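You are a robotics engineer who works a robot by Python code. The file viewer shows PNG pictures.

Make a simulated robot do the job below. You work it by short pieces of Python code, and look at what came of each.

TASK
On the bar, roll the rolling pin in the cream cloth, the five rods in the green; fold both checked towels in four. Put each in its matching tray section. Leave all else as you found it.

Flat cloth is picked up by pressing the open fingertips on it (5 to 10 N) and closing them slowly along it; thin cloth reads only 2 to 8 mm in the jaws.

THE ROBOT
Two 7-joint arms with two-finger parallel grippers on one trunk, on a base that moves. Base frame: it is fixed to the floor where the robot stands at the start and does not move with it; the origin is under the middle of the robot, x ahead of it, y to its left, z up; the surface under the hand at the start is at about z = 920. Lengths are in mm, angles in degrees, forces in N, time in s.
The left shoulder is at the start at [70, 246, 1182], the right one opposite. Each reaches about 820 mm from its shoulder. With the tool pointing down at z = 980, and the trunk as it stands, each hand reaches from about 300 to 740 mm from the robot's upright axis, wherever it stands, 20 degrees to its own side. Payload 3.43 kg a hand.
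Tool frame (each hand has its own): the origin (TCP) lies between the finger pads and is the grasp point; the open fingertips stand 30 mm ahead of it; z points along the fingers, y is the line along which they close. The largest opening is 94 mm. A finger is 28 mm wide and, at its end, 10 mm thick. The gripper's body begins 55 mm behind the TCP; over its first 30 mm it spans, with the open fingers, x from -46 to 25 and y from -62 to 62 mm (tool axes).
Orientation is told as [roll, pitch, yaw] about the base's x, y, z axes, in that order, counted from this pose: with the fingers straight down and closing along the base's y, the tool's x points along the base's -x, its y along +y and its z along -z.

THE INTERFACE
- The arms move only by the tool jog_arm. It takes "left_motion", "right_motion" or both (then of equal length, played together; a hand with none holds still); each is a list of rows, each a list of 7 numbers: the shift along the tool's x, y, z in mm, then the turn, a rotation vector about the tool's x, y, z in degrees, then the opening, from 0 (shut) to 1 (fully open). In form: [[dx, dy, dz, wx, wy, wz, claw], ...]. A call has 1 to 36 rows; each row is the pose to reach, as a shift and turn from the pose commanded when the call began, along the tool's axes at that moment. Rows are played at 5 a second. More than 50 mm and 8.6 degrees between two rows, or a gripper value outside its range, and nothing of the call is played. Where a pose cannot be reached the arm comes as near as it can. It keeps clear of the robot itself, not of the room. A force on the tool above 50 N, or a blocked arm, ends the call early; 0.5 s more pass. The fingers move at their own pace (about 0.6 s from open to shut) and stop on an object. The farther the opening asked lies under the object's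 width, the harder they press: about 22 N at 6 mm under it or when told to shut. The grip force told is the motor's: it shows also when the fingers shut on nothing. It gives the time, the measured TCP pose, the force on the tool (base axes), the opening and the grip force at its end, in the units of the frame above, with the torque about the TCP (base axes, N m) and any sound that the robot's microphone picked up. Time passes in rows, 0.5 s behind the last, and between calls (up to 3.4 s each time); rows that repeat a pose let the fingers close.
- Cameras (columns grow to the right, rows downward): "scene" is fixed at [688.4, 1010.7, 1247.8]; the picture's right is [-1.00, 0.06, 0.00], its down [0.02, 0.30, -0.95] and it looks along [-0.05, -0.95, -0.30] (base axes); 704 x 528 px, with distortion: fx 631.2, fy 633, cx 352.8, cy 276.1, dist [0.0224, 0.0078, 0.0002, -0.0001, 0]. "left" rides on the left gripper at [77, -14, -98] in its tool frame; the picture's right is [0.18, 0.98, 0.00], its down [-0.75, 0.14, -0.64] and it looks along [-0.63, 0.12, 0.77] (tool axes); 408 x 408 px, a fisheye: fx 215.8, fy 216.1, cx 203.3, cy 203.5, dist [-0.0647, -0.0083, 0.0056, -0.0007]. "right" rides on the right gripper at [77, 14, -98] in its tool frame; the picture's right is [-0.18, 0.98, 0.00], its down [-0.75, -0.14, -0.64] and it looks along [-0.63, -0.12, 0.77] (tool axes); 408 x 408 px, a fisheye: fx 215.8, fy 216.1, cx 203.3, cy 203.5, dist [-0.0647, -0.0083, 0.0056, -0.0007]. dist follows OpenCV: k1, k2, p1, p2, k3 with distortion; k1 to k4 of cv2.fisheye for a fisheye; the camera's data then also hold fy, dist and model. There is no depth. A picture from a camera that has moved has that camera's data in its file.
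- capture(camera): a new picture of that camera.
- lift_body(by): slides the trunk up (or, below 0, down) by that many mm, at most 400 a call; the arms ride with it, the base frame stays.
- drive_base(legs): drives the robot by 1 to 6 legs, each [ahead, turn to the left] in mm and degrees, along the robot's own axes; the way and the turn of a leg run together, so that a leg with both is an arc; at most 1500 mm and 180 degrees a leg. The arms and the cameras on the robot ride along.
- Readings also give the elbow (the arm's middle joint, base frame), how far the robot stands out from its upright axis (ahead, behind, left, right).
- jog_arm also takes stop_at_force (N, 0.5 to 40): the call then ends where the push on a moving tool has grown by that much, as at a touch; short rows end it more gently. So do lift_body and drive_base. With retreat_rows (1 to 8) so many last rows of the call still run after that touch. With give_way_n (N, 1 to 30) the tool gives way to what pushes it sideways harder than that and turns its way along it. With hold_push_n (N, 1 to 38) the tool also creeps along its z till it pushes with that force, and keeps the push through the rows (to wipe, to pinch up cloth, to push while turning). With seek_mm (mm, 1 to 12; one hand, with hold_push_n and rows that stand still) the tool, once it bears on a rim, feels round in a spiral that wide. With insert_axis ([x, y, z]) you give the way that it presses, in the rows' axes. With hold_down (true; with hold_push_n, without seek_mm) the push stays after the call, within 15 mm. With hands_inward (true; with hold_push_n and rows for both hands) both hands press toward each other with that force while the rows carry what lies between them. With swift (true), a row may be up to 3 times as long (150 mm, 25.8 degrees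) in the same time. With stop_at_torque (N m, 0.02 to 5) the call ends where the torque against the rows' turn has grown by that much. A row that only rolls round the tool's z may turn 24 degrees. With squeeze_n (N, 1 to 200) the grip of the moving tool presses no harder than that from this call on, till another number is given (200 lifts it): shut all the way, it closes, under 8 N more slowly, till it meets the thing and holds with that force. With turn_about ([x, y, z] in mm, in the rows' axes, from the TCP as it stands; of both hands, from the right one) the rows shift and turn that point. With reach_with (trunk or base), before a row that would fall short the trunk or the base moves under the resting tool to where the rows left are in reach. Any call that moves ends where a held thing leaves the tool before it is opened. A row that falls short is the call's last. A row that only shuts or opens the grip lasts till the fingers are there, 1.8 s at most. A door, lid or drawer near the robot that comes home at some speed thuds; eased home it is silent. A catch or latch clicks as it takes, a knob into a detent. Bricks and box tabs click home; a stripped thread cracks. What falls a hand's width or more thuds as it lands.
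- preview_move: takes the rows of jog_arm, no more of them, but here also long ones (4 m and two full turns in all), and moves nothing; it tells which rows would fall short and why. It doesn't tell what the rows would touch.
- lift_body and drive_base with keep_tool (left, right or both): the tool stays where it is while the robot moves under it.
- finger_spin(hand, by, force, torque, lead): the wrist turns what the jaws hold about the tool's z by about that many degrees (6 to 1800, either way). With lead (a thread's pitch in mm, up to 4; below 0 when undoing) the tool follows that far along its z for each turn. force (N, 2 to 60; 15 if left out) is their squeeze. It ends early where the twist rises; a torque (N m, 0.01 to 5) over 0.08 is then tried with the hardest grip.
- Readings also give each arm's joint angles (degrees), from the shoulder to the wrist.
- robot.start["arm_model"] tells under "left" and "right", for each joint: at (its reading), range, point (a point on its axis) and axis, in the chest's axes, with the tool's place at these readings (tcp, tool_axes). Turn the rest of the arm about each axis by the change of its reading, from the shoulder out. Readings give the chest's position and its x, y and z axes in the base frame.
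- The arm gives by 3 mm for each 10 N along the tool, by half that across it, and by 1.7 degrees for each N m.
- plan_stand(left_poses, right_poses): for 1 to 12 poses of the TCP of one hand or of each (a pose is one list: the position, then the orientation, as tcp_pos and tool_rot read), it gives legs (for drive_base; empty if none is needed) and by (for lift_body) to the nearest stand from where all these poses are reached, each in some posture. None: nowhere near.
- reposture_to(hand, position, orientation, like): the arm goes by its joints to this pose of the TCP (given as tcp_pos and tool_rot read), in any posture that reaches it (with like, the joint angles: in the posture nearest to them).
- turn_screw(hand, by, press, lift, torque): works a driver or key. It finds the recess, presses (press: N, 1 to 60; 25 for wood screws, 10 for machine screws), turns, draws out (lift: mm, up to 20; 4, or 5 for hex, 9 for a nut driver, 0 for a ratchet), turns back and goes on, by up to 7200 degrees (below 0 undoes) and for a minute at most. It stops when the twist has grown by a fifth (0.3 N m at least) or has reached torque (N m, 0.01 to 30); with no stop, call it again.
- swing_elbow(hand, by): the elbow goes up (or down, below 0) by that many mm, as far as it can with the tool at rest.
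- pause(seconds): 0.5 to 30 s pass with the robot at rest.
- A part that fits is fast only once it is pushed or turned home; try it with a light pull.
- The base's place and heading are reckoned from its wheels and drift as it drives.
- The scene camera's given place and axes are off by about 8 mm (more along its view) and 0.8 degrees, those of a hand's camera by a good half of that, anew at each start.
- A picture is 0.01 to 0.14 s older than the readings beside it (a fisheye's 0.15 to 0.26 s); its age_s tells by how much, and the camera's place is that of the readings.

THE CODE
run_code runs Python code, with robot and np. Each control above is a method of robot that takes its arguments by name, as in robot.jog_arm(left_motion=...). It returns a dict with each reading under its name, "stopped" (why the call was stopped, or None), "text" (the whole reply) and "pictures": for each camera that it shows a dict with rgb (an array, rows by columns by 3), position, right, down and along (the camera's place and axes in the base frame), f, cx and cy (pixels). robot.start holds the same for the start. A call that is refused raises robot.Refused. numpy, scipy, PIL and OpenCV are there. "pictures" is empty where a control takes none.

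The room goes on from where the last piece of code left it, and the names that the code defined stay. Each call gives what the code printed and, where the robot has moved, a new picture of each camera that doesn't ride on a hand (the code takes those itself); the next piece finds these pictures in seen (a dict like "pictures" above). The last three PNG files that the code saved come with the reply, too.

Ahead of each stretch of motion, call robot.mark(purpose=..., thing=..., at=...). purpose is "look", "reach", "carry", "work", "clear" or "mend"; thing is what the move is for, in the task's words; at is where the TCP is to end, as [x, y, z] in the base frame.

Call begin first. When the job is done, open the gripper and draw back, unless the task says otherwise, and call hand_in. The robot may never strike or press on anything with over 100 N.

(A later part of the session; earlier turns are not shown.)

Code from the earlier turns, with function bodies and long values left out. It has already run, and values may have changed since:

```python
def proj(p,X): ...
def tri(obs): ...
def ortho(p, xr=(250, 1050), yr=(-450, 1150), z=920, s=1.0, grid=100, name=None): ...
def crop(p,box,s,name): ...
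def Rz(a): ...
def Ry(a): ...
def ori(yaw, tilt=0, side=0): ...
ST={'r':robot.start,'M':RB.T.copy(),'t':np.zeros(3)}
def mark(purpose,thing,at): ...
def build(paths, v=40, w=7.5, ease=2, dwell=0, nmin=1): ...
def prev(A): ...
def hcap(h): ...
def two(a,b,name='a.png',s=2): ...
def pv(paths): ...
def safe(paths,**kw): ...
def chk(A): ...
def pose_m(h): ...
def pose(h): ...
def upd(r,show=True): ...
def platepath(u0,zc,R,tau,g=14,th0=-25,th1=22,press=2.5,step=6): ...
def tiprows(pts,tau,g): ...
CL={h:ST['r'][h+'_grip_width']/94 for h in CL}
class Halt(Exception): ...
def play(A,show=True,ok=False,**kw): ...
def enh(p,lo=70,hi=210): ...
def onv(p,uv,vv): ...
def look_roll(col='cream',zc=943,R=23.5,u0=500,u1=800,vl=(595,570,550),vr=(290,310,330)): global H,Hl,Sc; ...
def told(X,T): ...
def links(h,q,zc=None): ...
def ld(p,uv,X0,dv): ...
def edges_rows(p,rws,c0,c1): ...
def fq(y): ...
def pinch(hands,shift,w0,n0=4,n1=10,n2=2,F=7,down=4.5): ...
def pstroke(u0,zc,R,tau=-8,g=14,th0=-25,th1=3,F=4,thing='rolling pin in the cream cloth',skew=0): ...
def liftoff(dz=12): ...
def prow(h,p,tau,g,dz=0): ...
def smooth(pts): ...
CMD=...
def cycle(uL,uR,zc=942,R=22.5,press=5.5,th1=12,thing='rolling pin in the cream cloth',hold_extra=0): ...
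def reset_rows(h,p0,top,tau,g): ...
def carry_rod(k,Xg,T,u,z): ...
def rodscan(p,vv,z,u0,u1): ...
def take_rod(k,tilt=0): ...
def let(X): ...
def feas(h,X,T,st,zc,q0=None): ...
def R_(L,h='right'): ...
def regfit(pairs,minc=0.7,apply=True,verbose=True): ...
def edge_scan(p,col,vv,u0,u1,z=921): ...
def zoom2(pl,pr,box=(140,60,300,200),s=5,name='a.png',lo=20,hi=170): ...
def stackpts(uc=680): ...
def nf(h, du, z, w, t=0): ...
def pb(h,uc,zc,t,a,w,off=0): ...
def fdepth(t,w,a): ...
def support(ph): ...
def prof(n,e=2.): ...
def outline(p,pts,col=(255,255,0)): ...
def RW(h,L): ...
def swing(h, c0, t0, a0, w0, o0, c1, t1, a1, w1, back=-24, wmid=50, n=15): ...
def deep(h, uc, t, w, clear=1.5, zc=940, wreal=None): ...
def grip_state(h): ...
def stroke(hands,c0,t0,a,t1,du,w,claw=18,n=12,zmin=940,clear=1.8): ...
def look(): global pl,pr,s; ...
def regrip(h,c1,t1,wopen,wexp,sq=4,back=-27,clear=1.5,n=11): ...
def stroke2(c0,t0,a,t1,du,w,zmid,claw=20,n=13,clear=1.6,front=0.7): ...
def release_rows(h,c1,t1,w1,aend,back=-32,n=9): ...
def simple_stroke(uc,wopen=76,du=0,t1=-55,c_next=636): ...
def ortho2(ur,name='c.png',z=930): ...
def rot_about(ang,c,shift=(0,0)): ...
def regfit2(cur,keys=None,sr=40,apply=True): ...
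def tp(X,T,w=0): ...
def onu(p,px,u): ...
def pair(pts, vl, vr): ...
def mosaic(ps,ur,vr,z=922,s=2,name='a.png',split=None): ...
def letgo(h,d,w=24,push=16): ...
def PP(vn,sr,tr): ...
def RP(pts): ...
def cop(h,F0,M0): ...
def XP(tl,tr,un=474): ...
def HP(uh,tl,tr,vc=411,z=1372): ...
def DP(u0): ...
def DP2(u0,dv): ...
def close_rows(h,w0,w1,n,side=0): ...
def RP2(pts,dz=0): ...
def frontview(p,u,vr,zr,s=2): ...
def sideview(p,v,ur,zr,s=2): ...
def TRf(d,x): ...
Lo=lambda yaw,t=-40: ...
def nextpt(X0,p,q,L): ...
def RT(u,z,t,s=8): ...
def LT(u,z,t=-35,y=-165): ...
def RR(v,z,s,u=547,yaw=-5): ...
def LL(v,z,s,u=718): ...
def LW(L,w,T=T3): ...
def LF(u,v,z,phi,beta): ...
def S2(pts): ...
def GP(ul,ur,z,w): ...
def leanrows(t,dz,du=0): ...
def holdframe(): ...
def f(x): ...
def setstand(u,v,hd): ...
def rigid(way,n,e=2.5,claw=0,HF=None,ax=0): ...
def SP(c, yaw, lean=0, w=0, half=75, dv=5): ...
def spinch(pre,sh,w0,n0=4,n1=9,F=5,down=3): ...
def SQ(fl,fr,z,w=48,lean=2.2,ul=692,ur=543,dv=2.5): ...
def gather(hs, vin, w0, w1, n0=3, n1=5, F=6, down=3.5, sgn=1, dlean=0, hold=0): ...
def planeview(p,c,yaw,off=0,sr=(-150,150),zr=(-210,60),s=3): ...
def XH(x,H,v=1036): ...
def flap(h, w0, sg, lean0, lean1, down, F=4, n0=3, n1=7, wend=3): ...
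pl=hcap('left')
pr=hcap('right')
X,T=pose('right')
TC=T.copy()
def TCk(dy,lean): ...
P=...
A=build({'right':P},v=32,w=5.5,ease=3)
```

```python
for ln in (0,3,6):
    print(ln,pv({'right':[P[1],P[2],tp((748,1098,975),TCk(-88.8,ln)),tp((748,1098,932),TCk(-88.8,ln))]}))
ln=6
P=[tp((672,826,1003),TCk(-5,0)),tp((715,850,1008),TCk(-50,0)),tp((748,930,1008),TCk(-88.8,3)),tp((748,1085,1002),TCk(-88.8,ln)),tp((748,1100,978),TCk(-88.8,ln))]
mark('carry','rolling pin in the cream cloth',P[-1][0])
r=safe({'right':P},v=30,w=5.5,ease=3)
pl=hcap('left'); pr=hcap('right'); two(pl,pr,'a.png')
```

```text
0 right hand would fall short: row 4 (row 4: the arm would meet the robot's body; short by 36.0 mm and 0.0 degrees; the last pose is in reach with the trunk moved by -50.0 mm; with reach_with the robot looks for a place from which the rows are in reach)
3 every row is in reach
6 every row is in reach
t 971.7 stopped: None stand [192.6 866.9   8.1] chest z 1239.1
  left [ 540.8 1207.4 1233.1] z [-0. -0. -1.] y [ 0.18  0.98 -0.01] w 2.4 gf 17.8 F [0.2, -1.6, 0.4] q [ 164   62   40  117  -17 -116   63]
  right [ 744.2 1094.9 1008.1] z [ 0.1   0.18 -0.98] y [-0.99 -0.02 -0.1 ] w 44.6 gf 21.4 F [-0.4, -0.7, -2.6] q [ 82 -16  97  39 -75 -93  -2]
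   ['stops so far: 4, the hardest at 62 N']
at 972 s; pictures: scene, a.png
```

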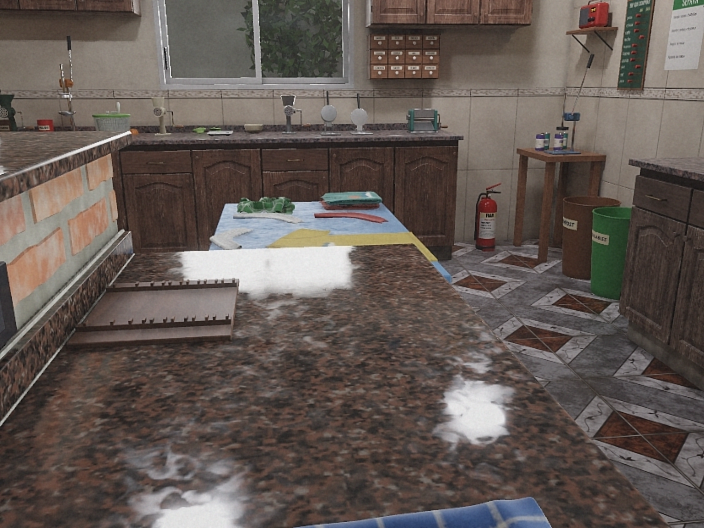

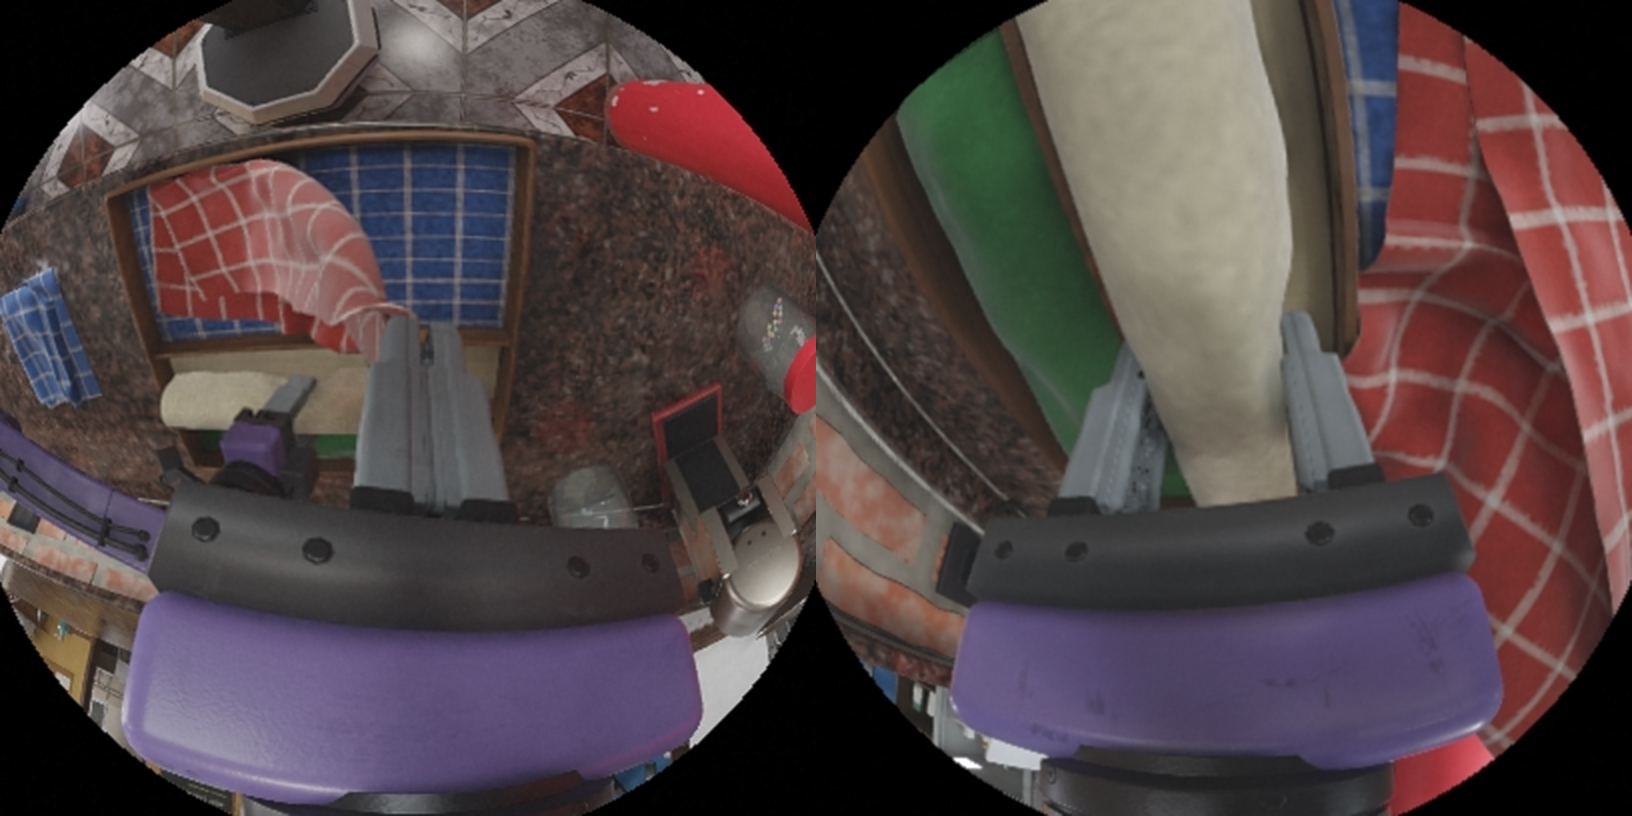

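```python
ortho(pl,(640,920),(840,1360),z=993,s=2,grid=50,name='a.png')
ortho(pr,(620,900),(880,1300),z=950,s=2.5,grid=50,name='b.png')
ortho(pl,(640,920),(840,1360),z=952,s=2,grid=50,name='c.png')
```

```text
at 972 s; pictures: a.png, b.png, c.png
```

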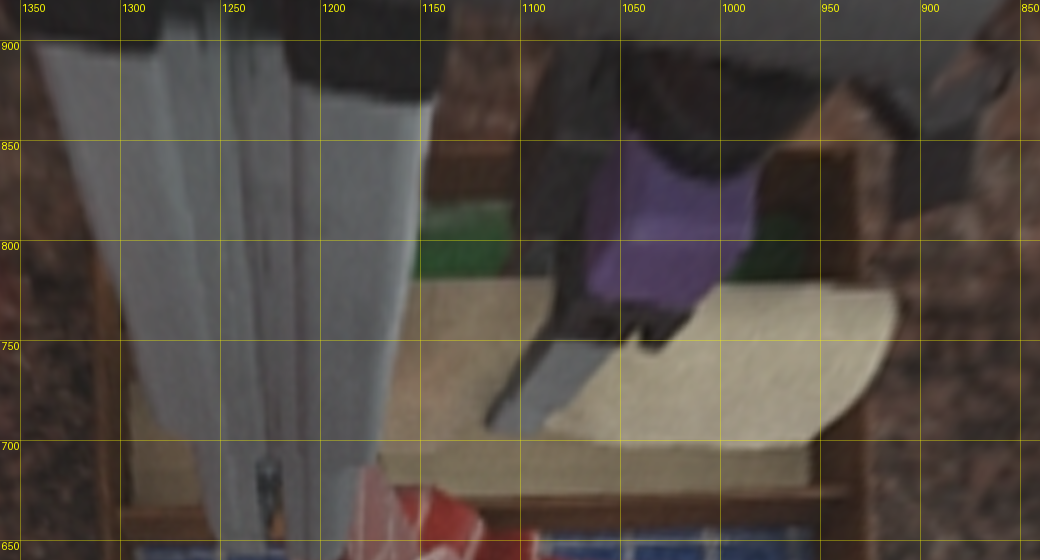

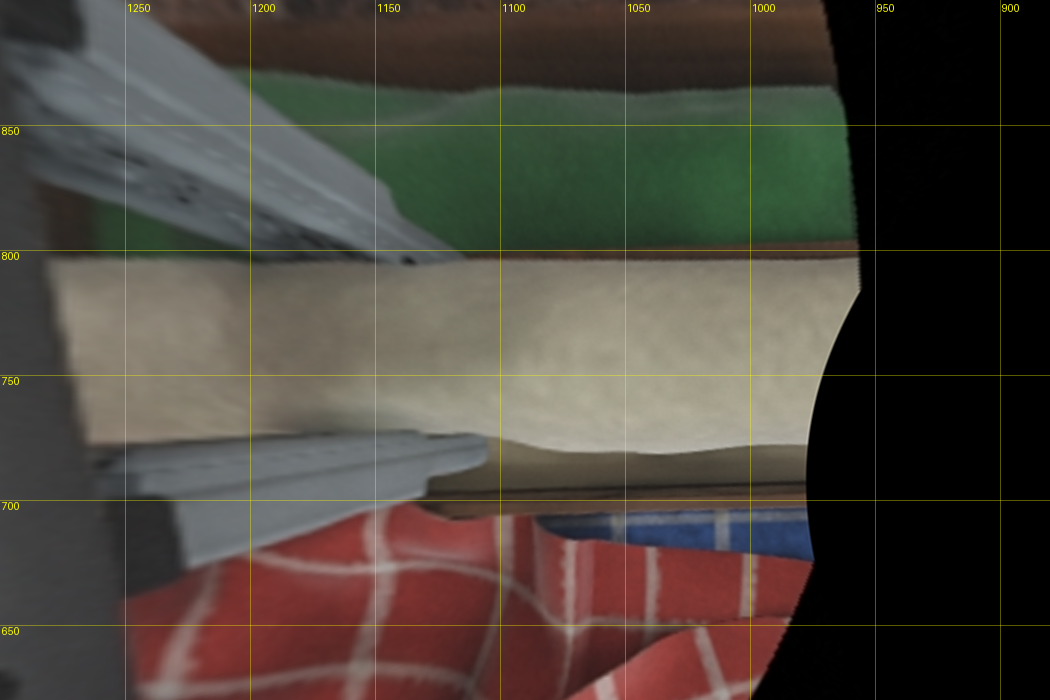

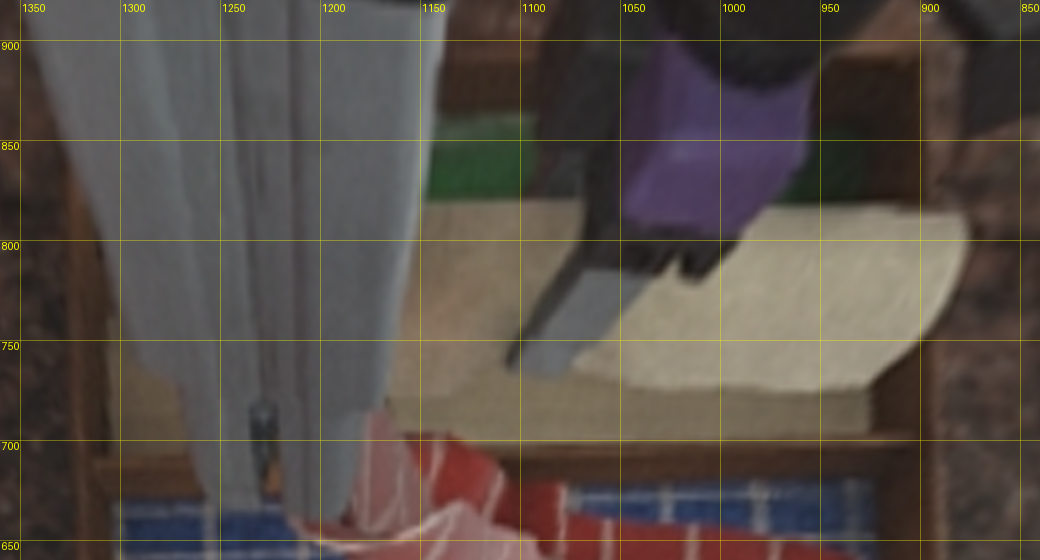

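```python
Tq=TCk(-88.8,6)
mark('carry','rolling pin in the cream cloth',tp((749,1100,935),Tq)[0])
A=build({'right':[tp((749,1100,933),Tq)]},v=5,ease=1)
r=play(A,stop_at_force=4)
X,T=pose_m('right'); print(X+30*T[:,2])
pl=hcap('left'); pr=hcap('right'); two(pl,pr,'a.png')
```

```text
t 974.3 stopped: None stand [192.6 866.9   8.1] chest z 1239.2
  left [ 540.7 1207.6 1233.1] z [-0. -0. -1.] y [ 0.18  0.98 -0.01] w 2.4 gf 17.8 F [0.3, -1.5, 0.5] q [ 164   62   40  118  -17 -116   63]
  right [ 746.2 1094.7  963.4] z [ 0.1   0.18 -0.98] y [-0.99 -0.02 -0.1 ] w 44.6 gf 20.6 F [-0.8, -0.7, 0.2] q [ 78 -18  94  34 -77 -87  -7]
   ['stops so far: 4, the hardest at 62 N']
[ 749.12 1100.16  934.04]
at 974 s; pictures: scene, a.png
```

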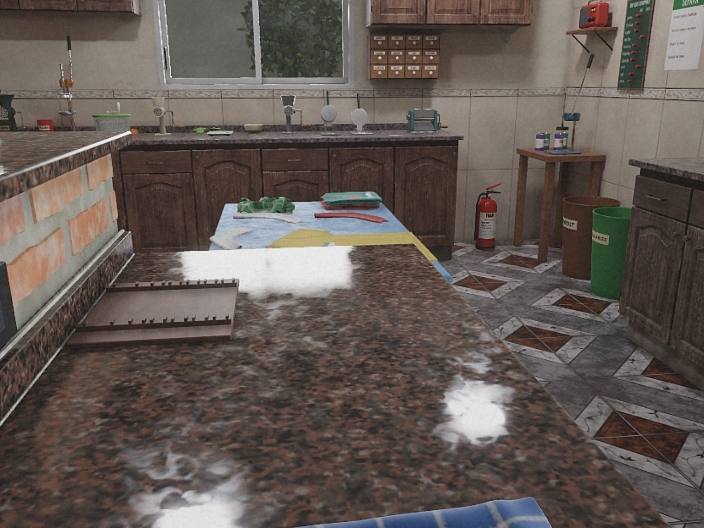

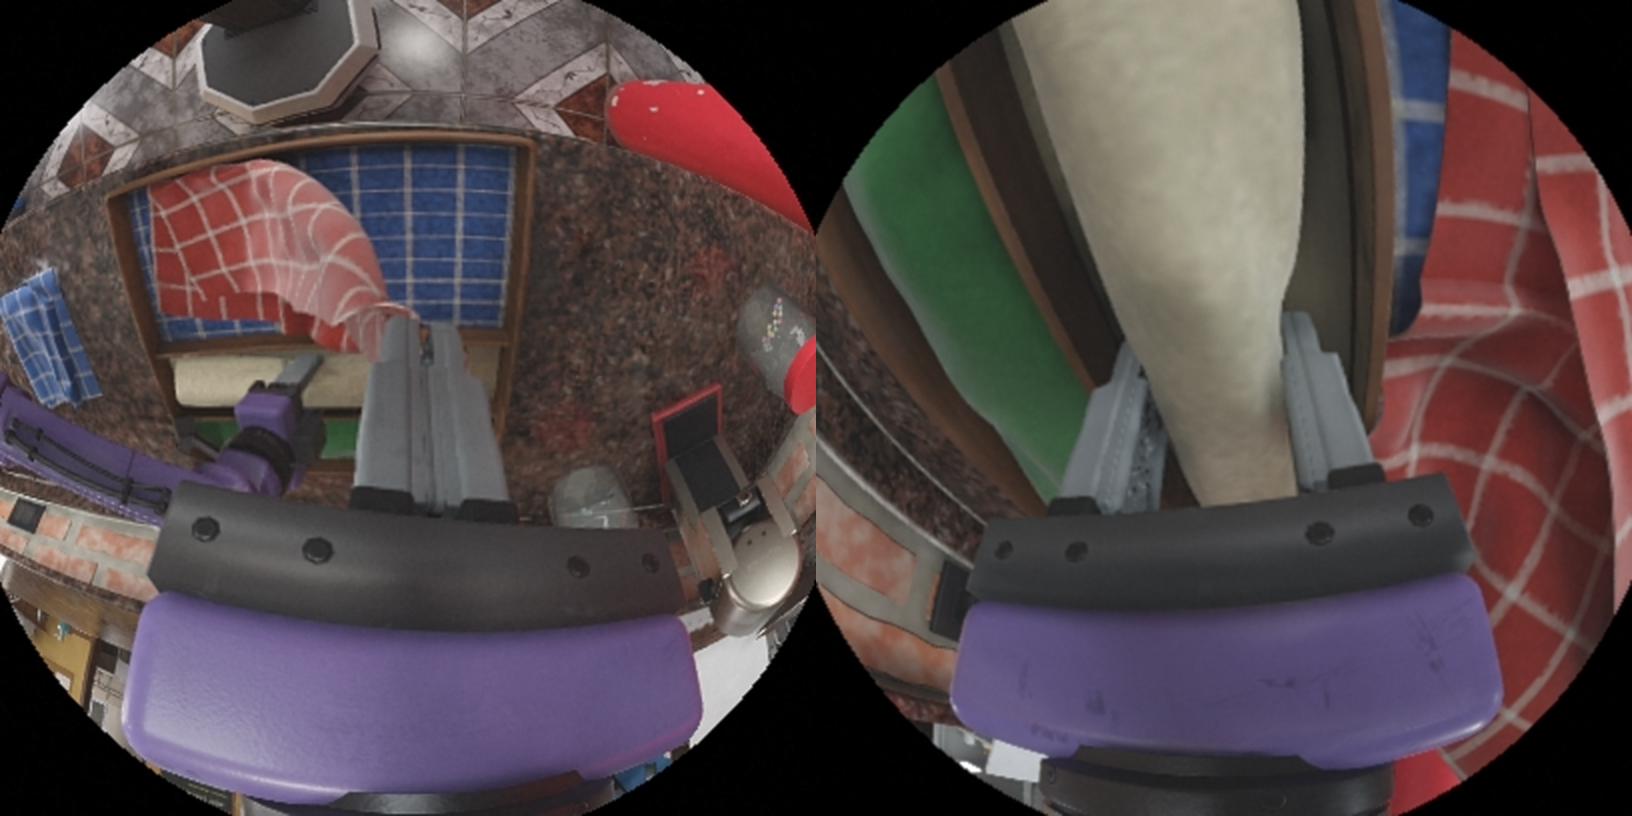

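```python
X,T=pose('right')
mark('clear','rolling pin in the cream cloth',X-60*T[:,2])
rw=[(X,T,w/94) for w in (40,45,49,53,56)]
rw+=[(X-d*T[:,2],T,56/94) for d in (4,12,24,38,52,62,68)]
r=play({'right':rw})
pl=hcap('left'); pr=hcap('right'); two(pl,pr,'a.png')
```

```text
t 977.5 stopped: None stand [192.6 866.9   8.1] chest z 1239.7
  left [ 540.6 1207.2 1233.2] z [-0. -0. -1.] y [ 0.18  0.98 -0.01] w 2.4 gf 18.0 F [0.5, -1.7, 0.5] q [ 164   62   40  118  -17 -116   63]
  right [ 739.7 1082.6 1029. ] z [ 0.1   0.18 -0.98] y [-0.99 -0.02 -0.1 ] w 55.6 gf 0.1 F [-0.3, -0.4, -0.5] q [ 84 -11  97  47 -72 -96   3]
   ['stops so far: 4, the hardest at 62 N']
at 977 s; pictures: scene, a.png
```

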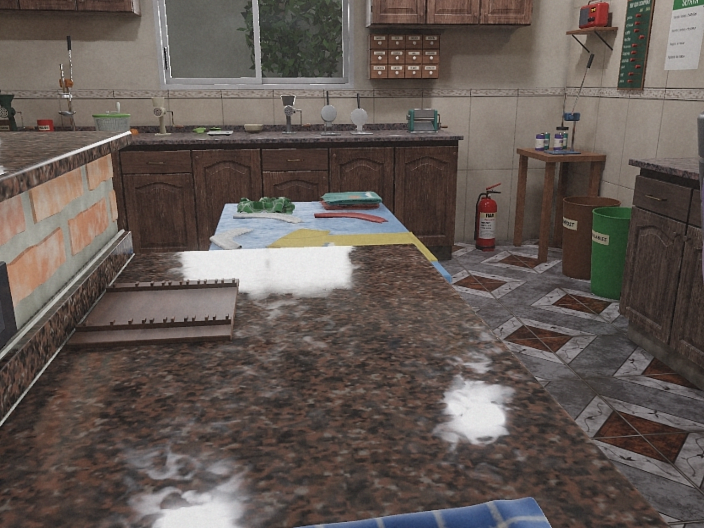

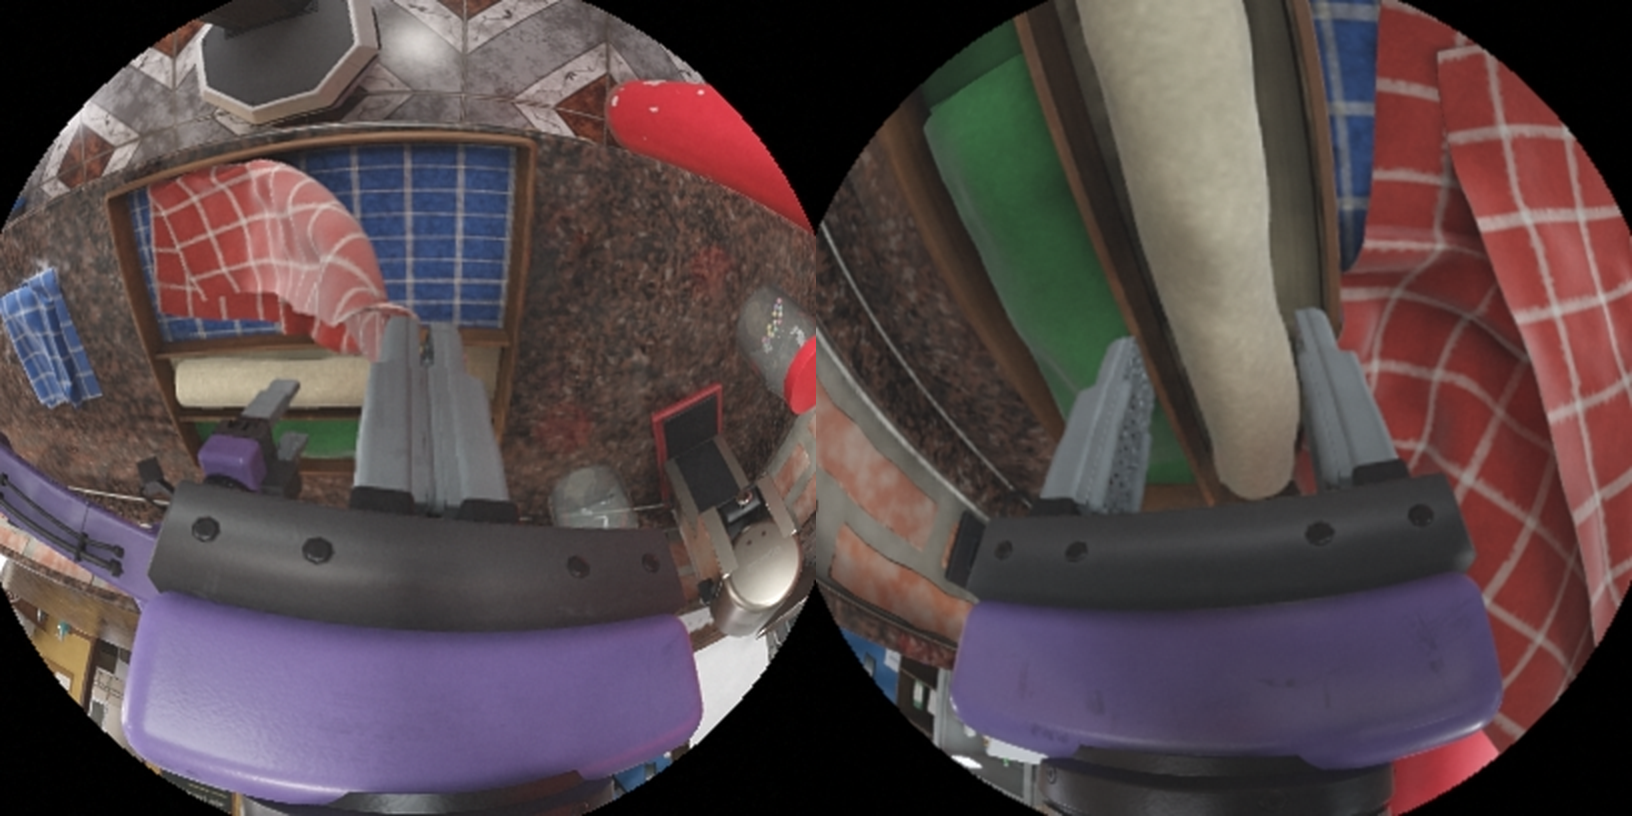

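```python
mosaic([pl,pr],(480,780),(890,1310),z=936,s=2.5,name='a.png')
crop(pr,(230,0,408,380),3,'b.png')
```

```text
at 977 s; pictures: a.png, b.png
```

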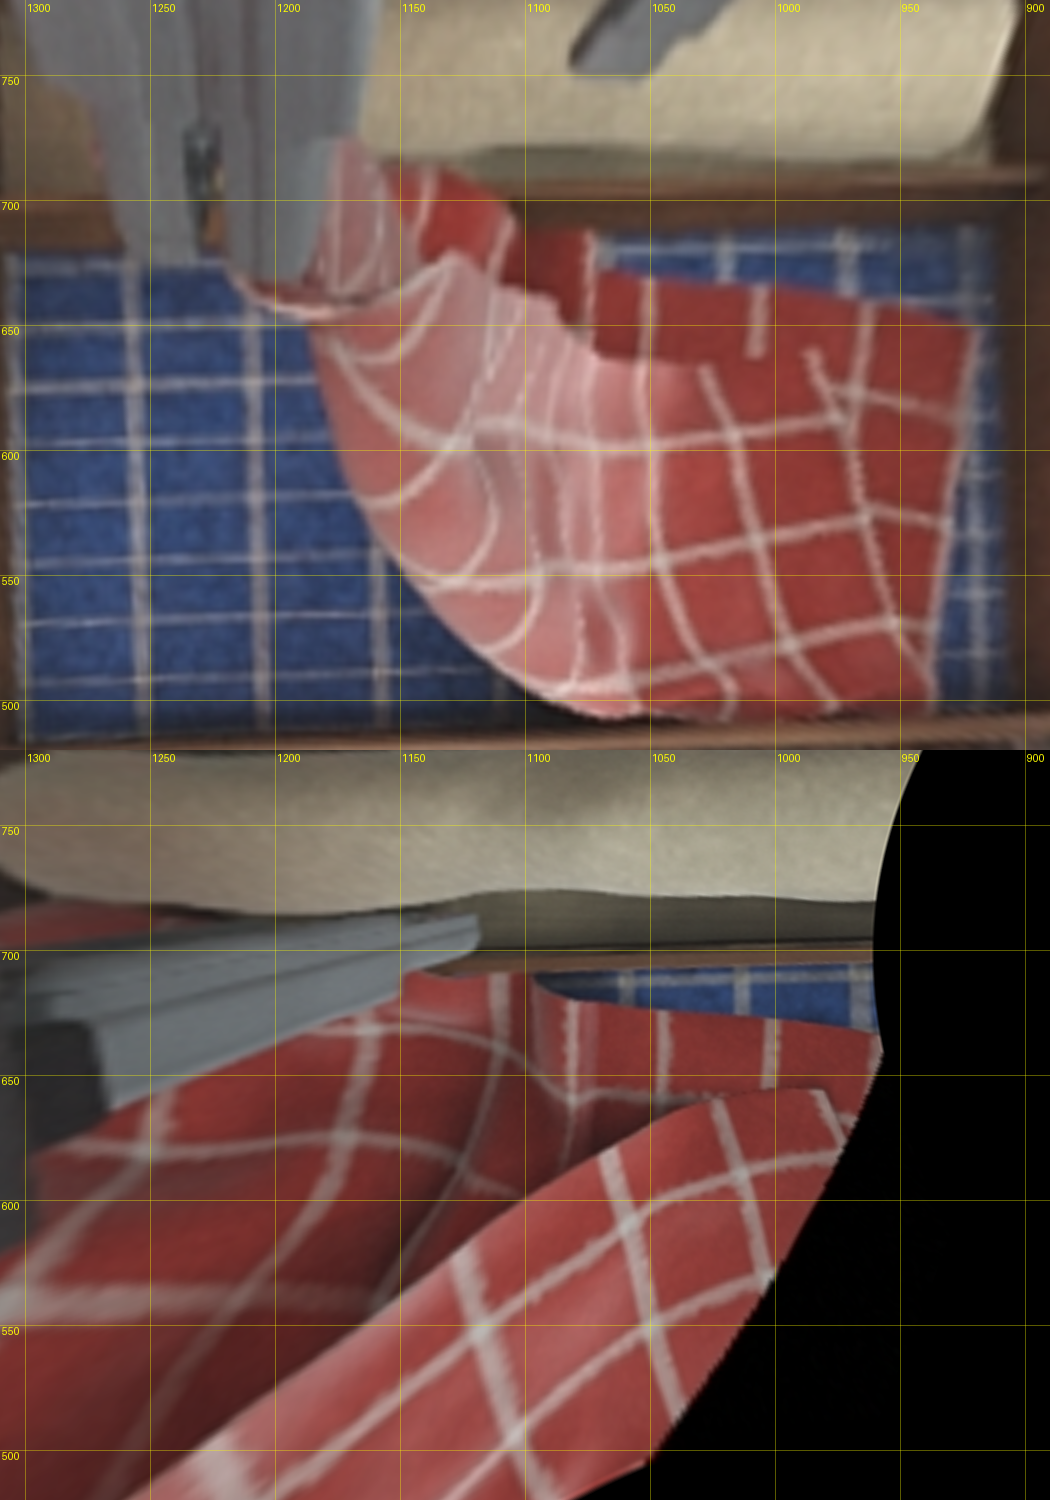

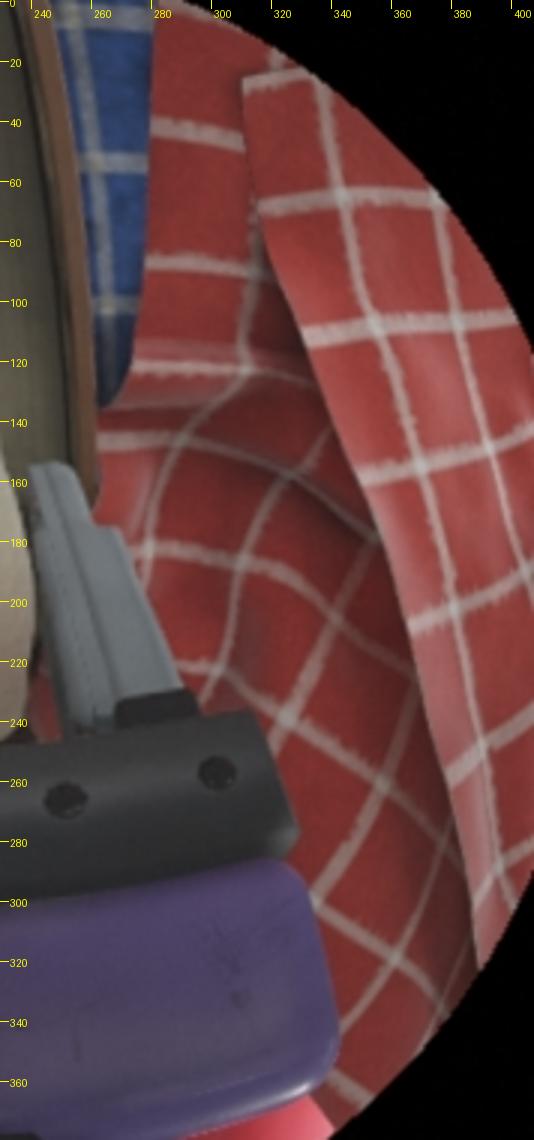

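```python
def o2p(p,u,v,z): 
    q=proj(p,np.array([u,v,z],float)); return (p,q[0],q[1])
def fromortho(x,y,ur1=780,vr1=1310,s=2.5): return ur1-y/s, vr1-x/s
pairs=[((810,350),(817,1090-750)),((705,367),(718,1100-750)),((640,362),(607,1152-750)),((735,425),(742,1172-750)),((652,440),(630,1224-750)),((858,420),(838,1157-750)),((755,540),(768,1276-750))]
for a,b in pairs:
    print(tri([o2p(pl,*fromortho(*a),936),o2p(pr,*fromortho(*b),936)]))
```

```text
(array([642.09, 983.32, 931.32]), [array([-0., -0.]), array([-0.1,  0.1])])
(array([ 636.58, 1024.56,  928.31]), [array([-0., -0.]), array([-0.,  0.])])
(array([ 628.16, 1059.85,  951.64]), [array([-0.1, -0. ]), array([-0.1,  0.1])])
(array([ 610.44, 1014.24,  933.86]), [array([-0.3, -0.1]), array([-0.5,  0.5])])
(array([ 599.39, 1053.4 ,  947.81]), [array([-0.2, -0.1]), array([-0.3,  0.3])])
(array([613.86, 970.99, 935.33]), [array([1.8, 0.4]), array([ 2.5, -2.6])])
(array([ 565.23, 1004.19,  930.1 ]), [array([-0.4, -0.1]), array([-0.4,  0.4])])
at 977 s; pictures: none, as the robot has not moved
```

```python
T1=ori(8)
P=[tp((715,1025,1005),ori(55,-3,5),45),tp((640,1003,980),ori(14),36),tp((624,1009,948),T1,35)]
mark('reach','red checked towel',tp((624,1009,932),T1)[0])
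r=safe({'right':P},v=30,w=7,ease=2)
pl=hcap('left'); pr=hcap('right'); two(pl,pr,'a.png')
ortho(pr,(540,700),(920,1090),z=931,s=5,grid=25,name='b.png')
```

```text
t 980.9 stopped: None stand [192.6 866.9   8.1] chest z 1240.9
  left [ 540.5 1207.  1233.1] z [-0. -0. -1.] y [ 0.18  0.98 -0.01] w 2.4 gf 17.7 F [0.7, -0.6, 1.1] q [ 163   62   40  118  -18 -116   63]
  right [ 622.9 1009.9  977.6] z [ 0.   -0.01 -1.  ] y [-0.14  0.99 -0.01] w 35.6 gf 0.1 F [-0.4, -0.5, 0.6] q [ 88   4  80  84 -62 -96 109]
   ['stops so far: 4, the hardest at 62 N']
at 981 s; pictures: scene, a.png, b.png
```

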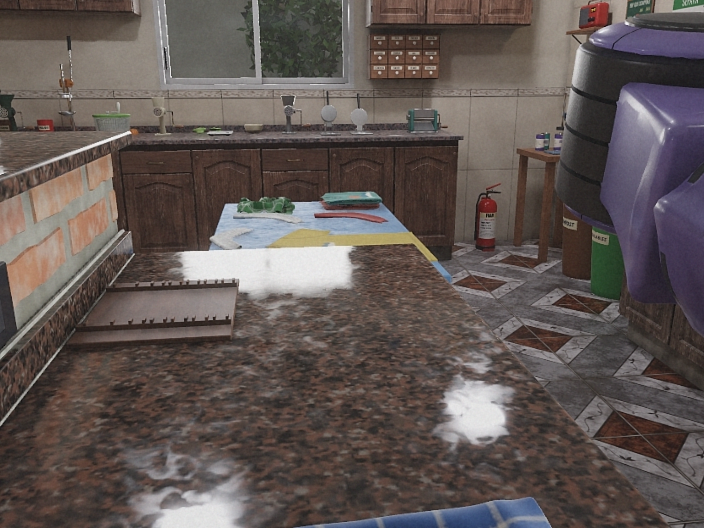

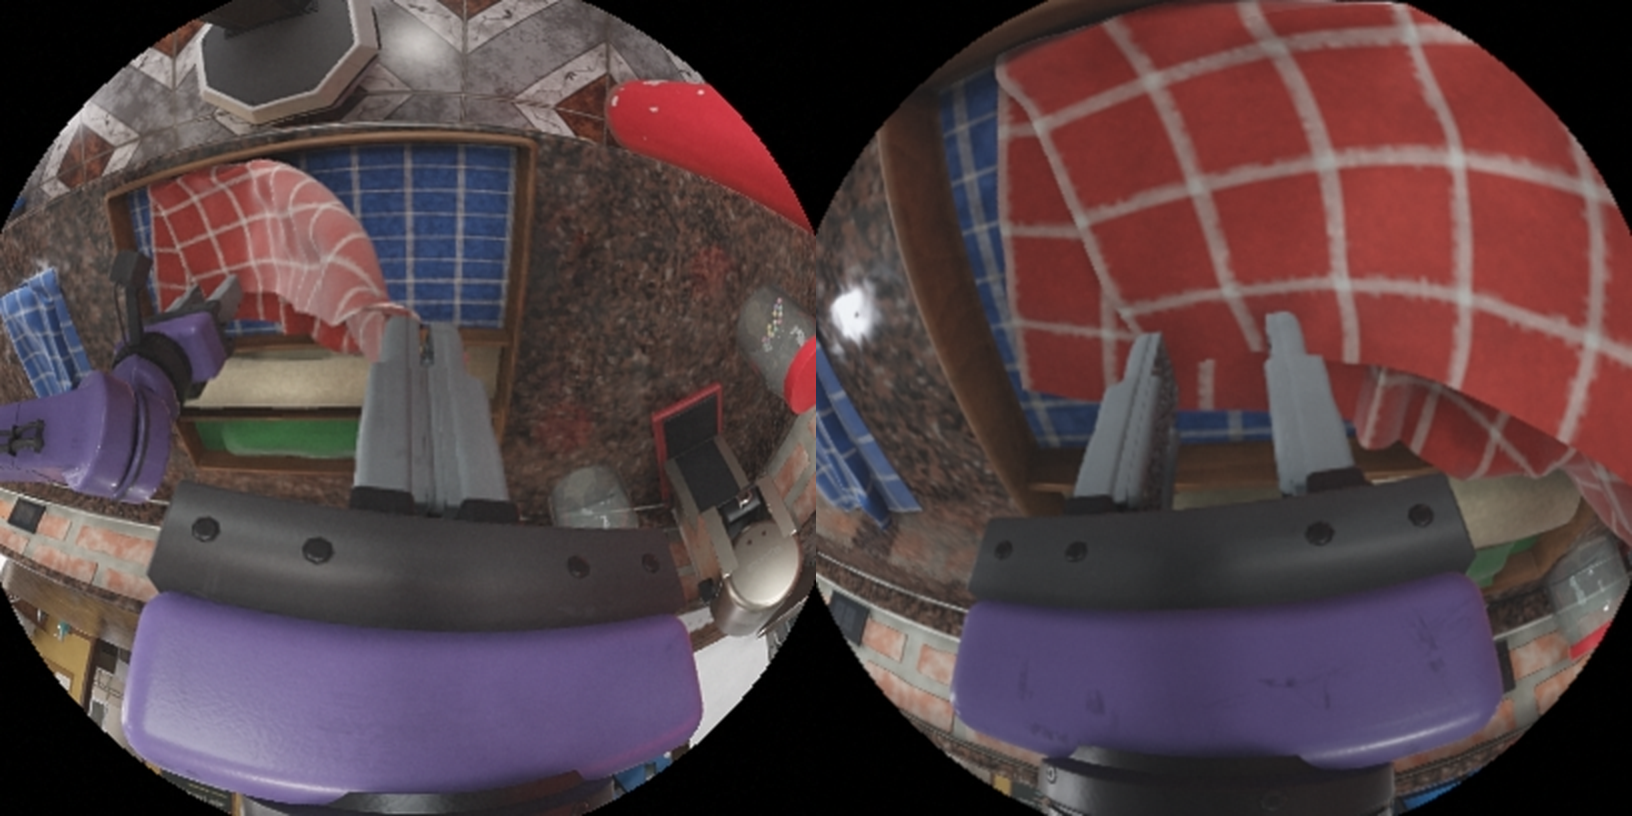

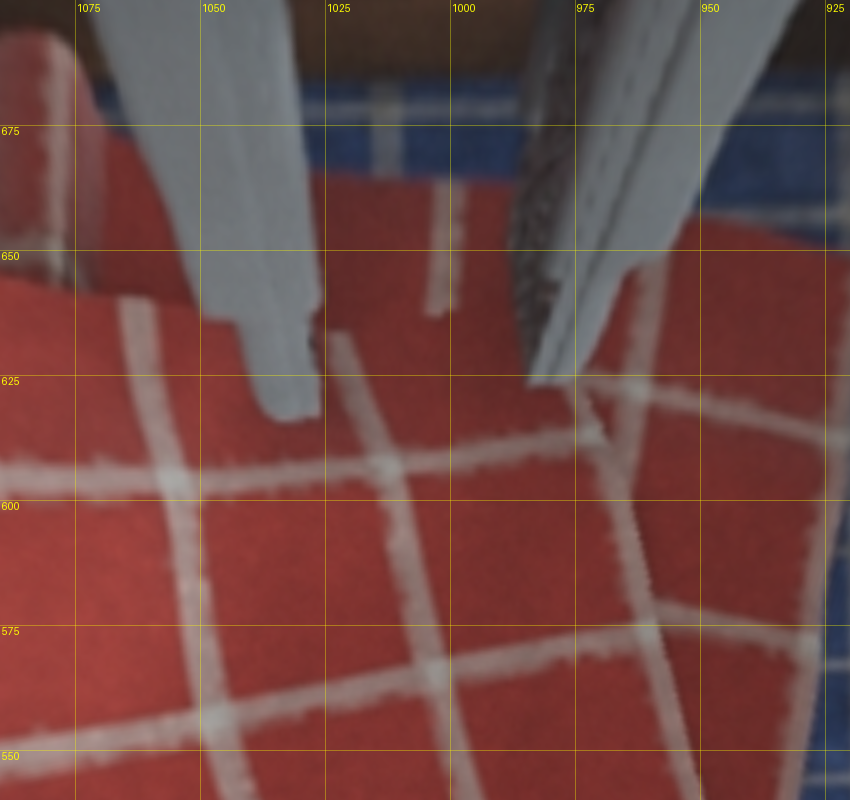

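```python
mark('reach','red checked towel',tp((622,1007,931),T1)[0])
r=play(build({'right':[tp((622.5,1007,933),T1,35)]},v=8,ease=1),show=False)
mark('work','red checked towel',tp((620,1023,929),T1)[0])
r=play(flap('right',35,-1,0,0,4.5,n1=9),hold_push_n=6)
CMD['right']=None
X,T=pose_m('right'); print(X+30*T[:,2])
pl=hcap('left'); pr=hcap('right'); two(pl,pr,'a.png')
```

```text
['stops so far: 4, the hardest at 62 N']
t 985.2 stopped: None stand [192.6 866.9   8.1] chest z 1240.9
  left [ 539.9 1206.3 1233.6] z [-0. -0. -1.] y [ 0.18  0.98 -0.01] w 2.4 gf 18.0 F [0.1, -0.4, 0.2] q [ 163   62   40  118  -18 -116   63]
  right [ 620.5 1022.1  958.4] z [-0.  0. -1.] y [-0.13  0.99  0.  ] w 8.0 gf 16.7 F [-0.6, -2.6, 5.8] q [ 87   1  78  80 -63 -93 107]
   ['stops so far: 4, the hardest at 62 N']
[ 620.44 1022.17  928.4 ]
at 985 s; pictures: scene, a.png
```

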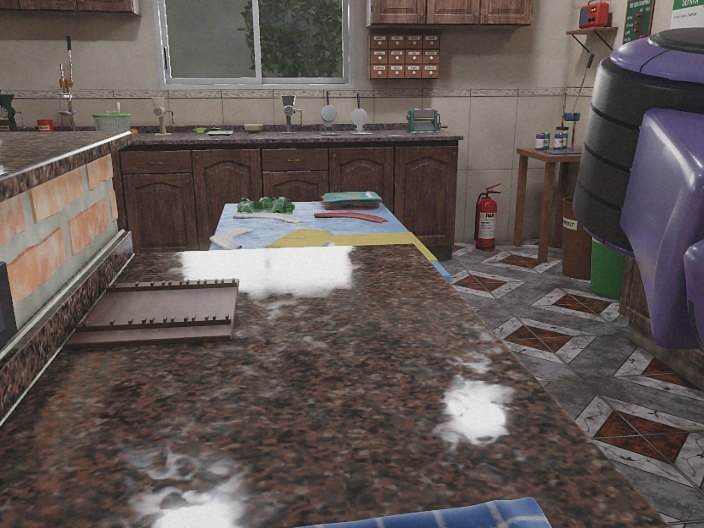

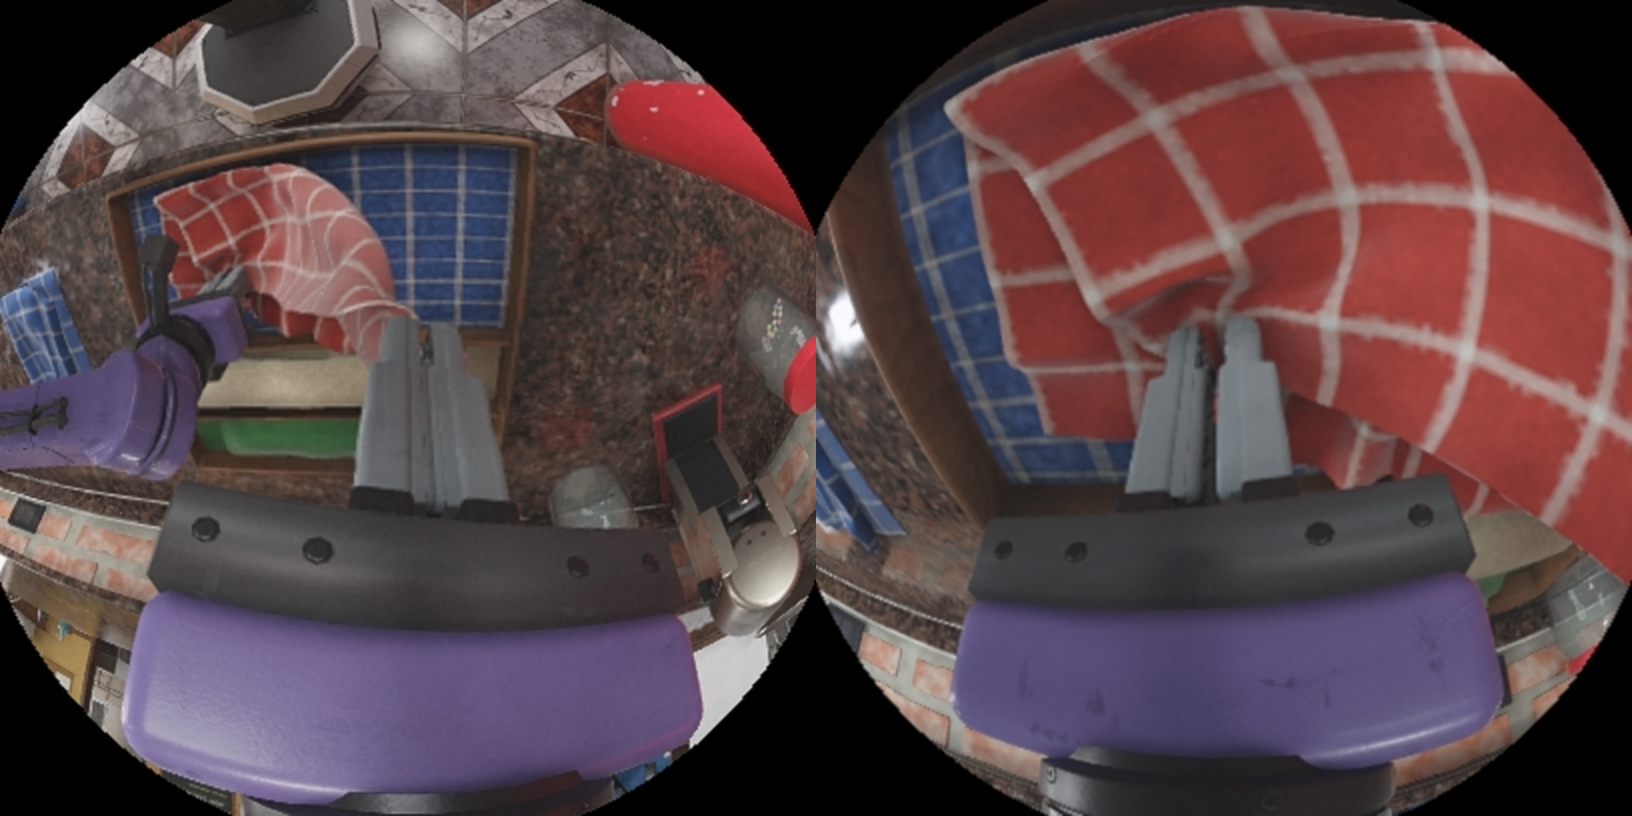

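```python
CL['right']=0
Pr=[tp((622,1018,950),T1),tp((635,975,1040),ori(5)),tp((650,925,1130),ori(2))]
Pl=[tp((543,1208,1204),ori(-9)),tp((575,1235,1203),ori(-5)),tp((620,1260,1200),ori(0))]
mark('work','red checked towel',Pr[-1][0])
r=safe({'right':Pr,'left':Pl},v=[8,18,22],ease=2)
pl=hcap('left'); pr=hcap('right'); two(pl,pr,'a.png')
```

```text
t 988.9 stopped: None stand [192.6 866.9   8.1] chest z 1240.2
  left [ 620.3 1260.7 1230. ] z [-0.01  0.   -1.  ] y [-0.  1.  0.] w 2.4 gf 18.1 F [-0.3, -1.5, 0.1] q [ 145   57   50   98  -23 -118   63]
  right [ 650.1  925.3 1157.9] z [-0.  0. -1.] y [-0.04  1.    0.  ] w 4.4 gf 22.6 F [-0.3, -0.3, -0.6] q [ 110   20   85   93  -36 -111  114]
   ['stops so far: 4, the hardest at 62 N']
at 989 s; pictures: scene, a.png
```

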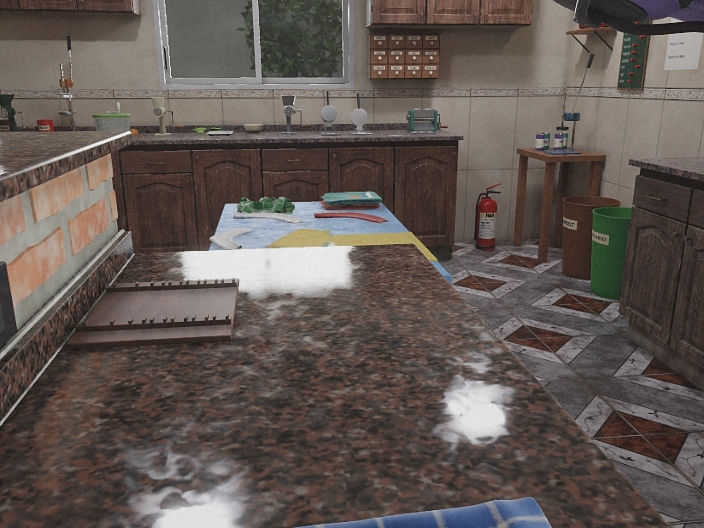

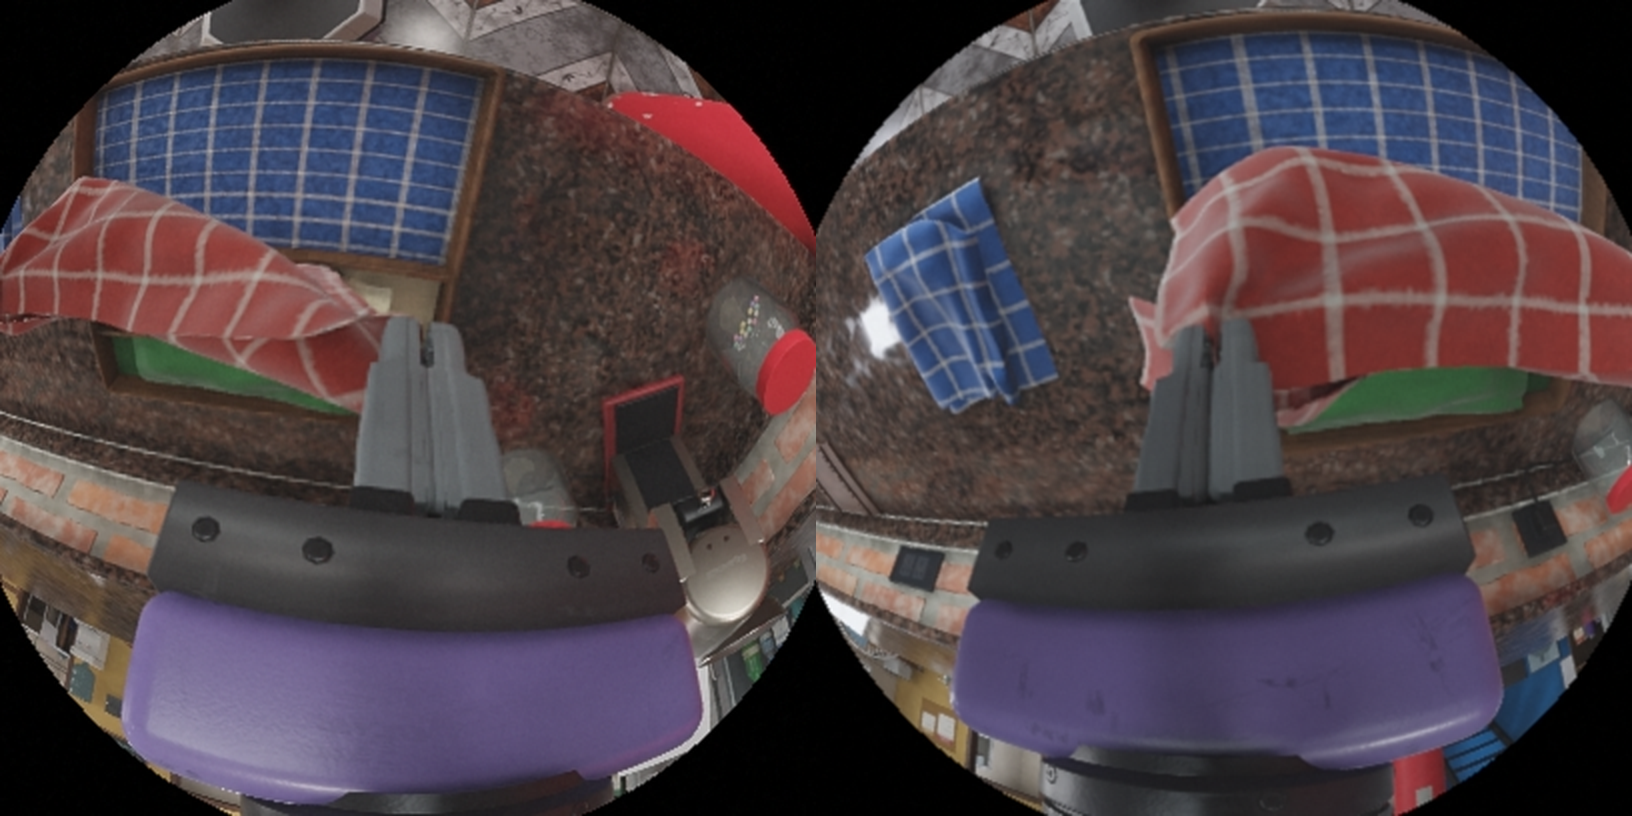

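```python
crop(pr,(130,50,408,240),5,'a.png'); crop(pl,(0,60,240,230),5,'b.png')
pl2=hcap('left'); pr2=hcap('right'); two(pl2,pr2,'c.png')
```

```text
at 990 s; pictures: a.png, b.png, c.png
```

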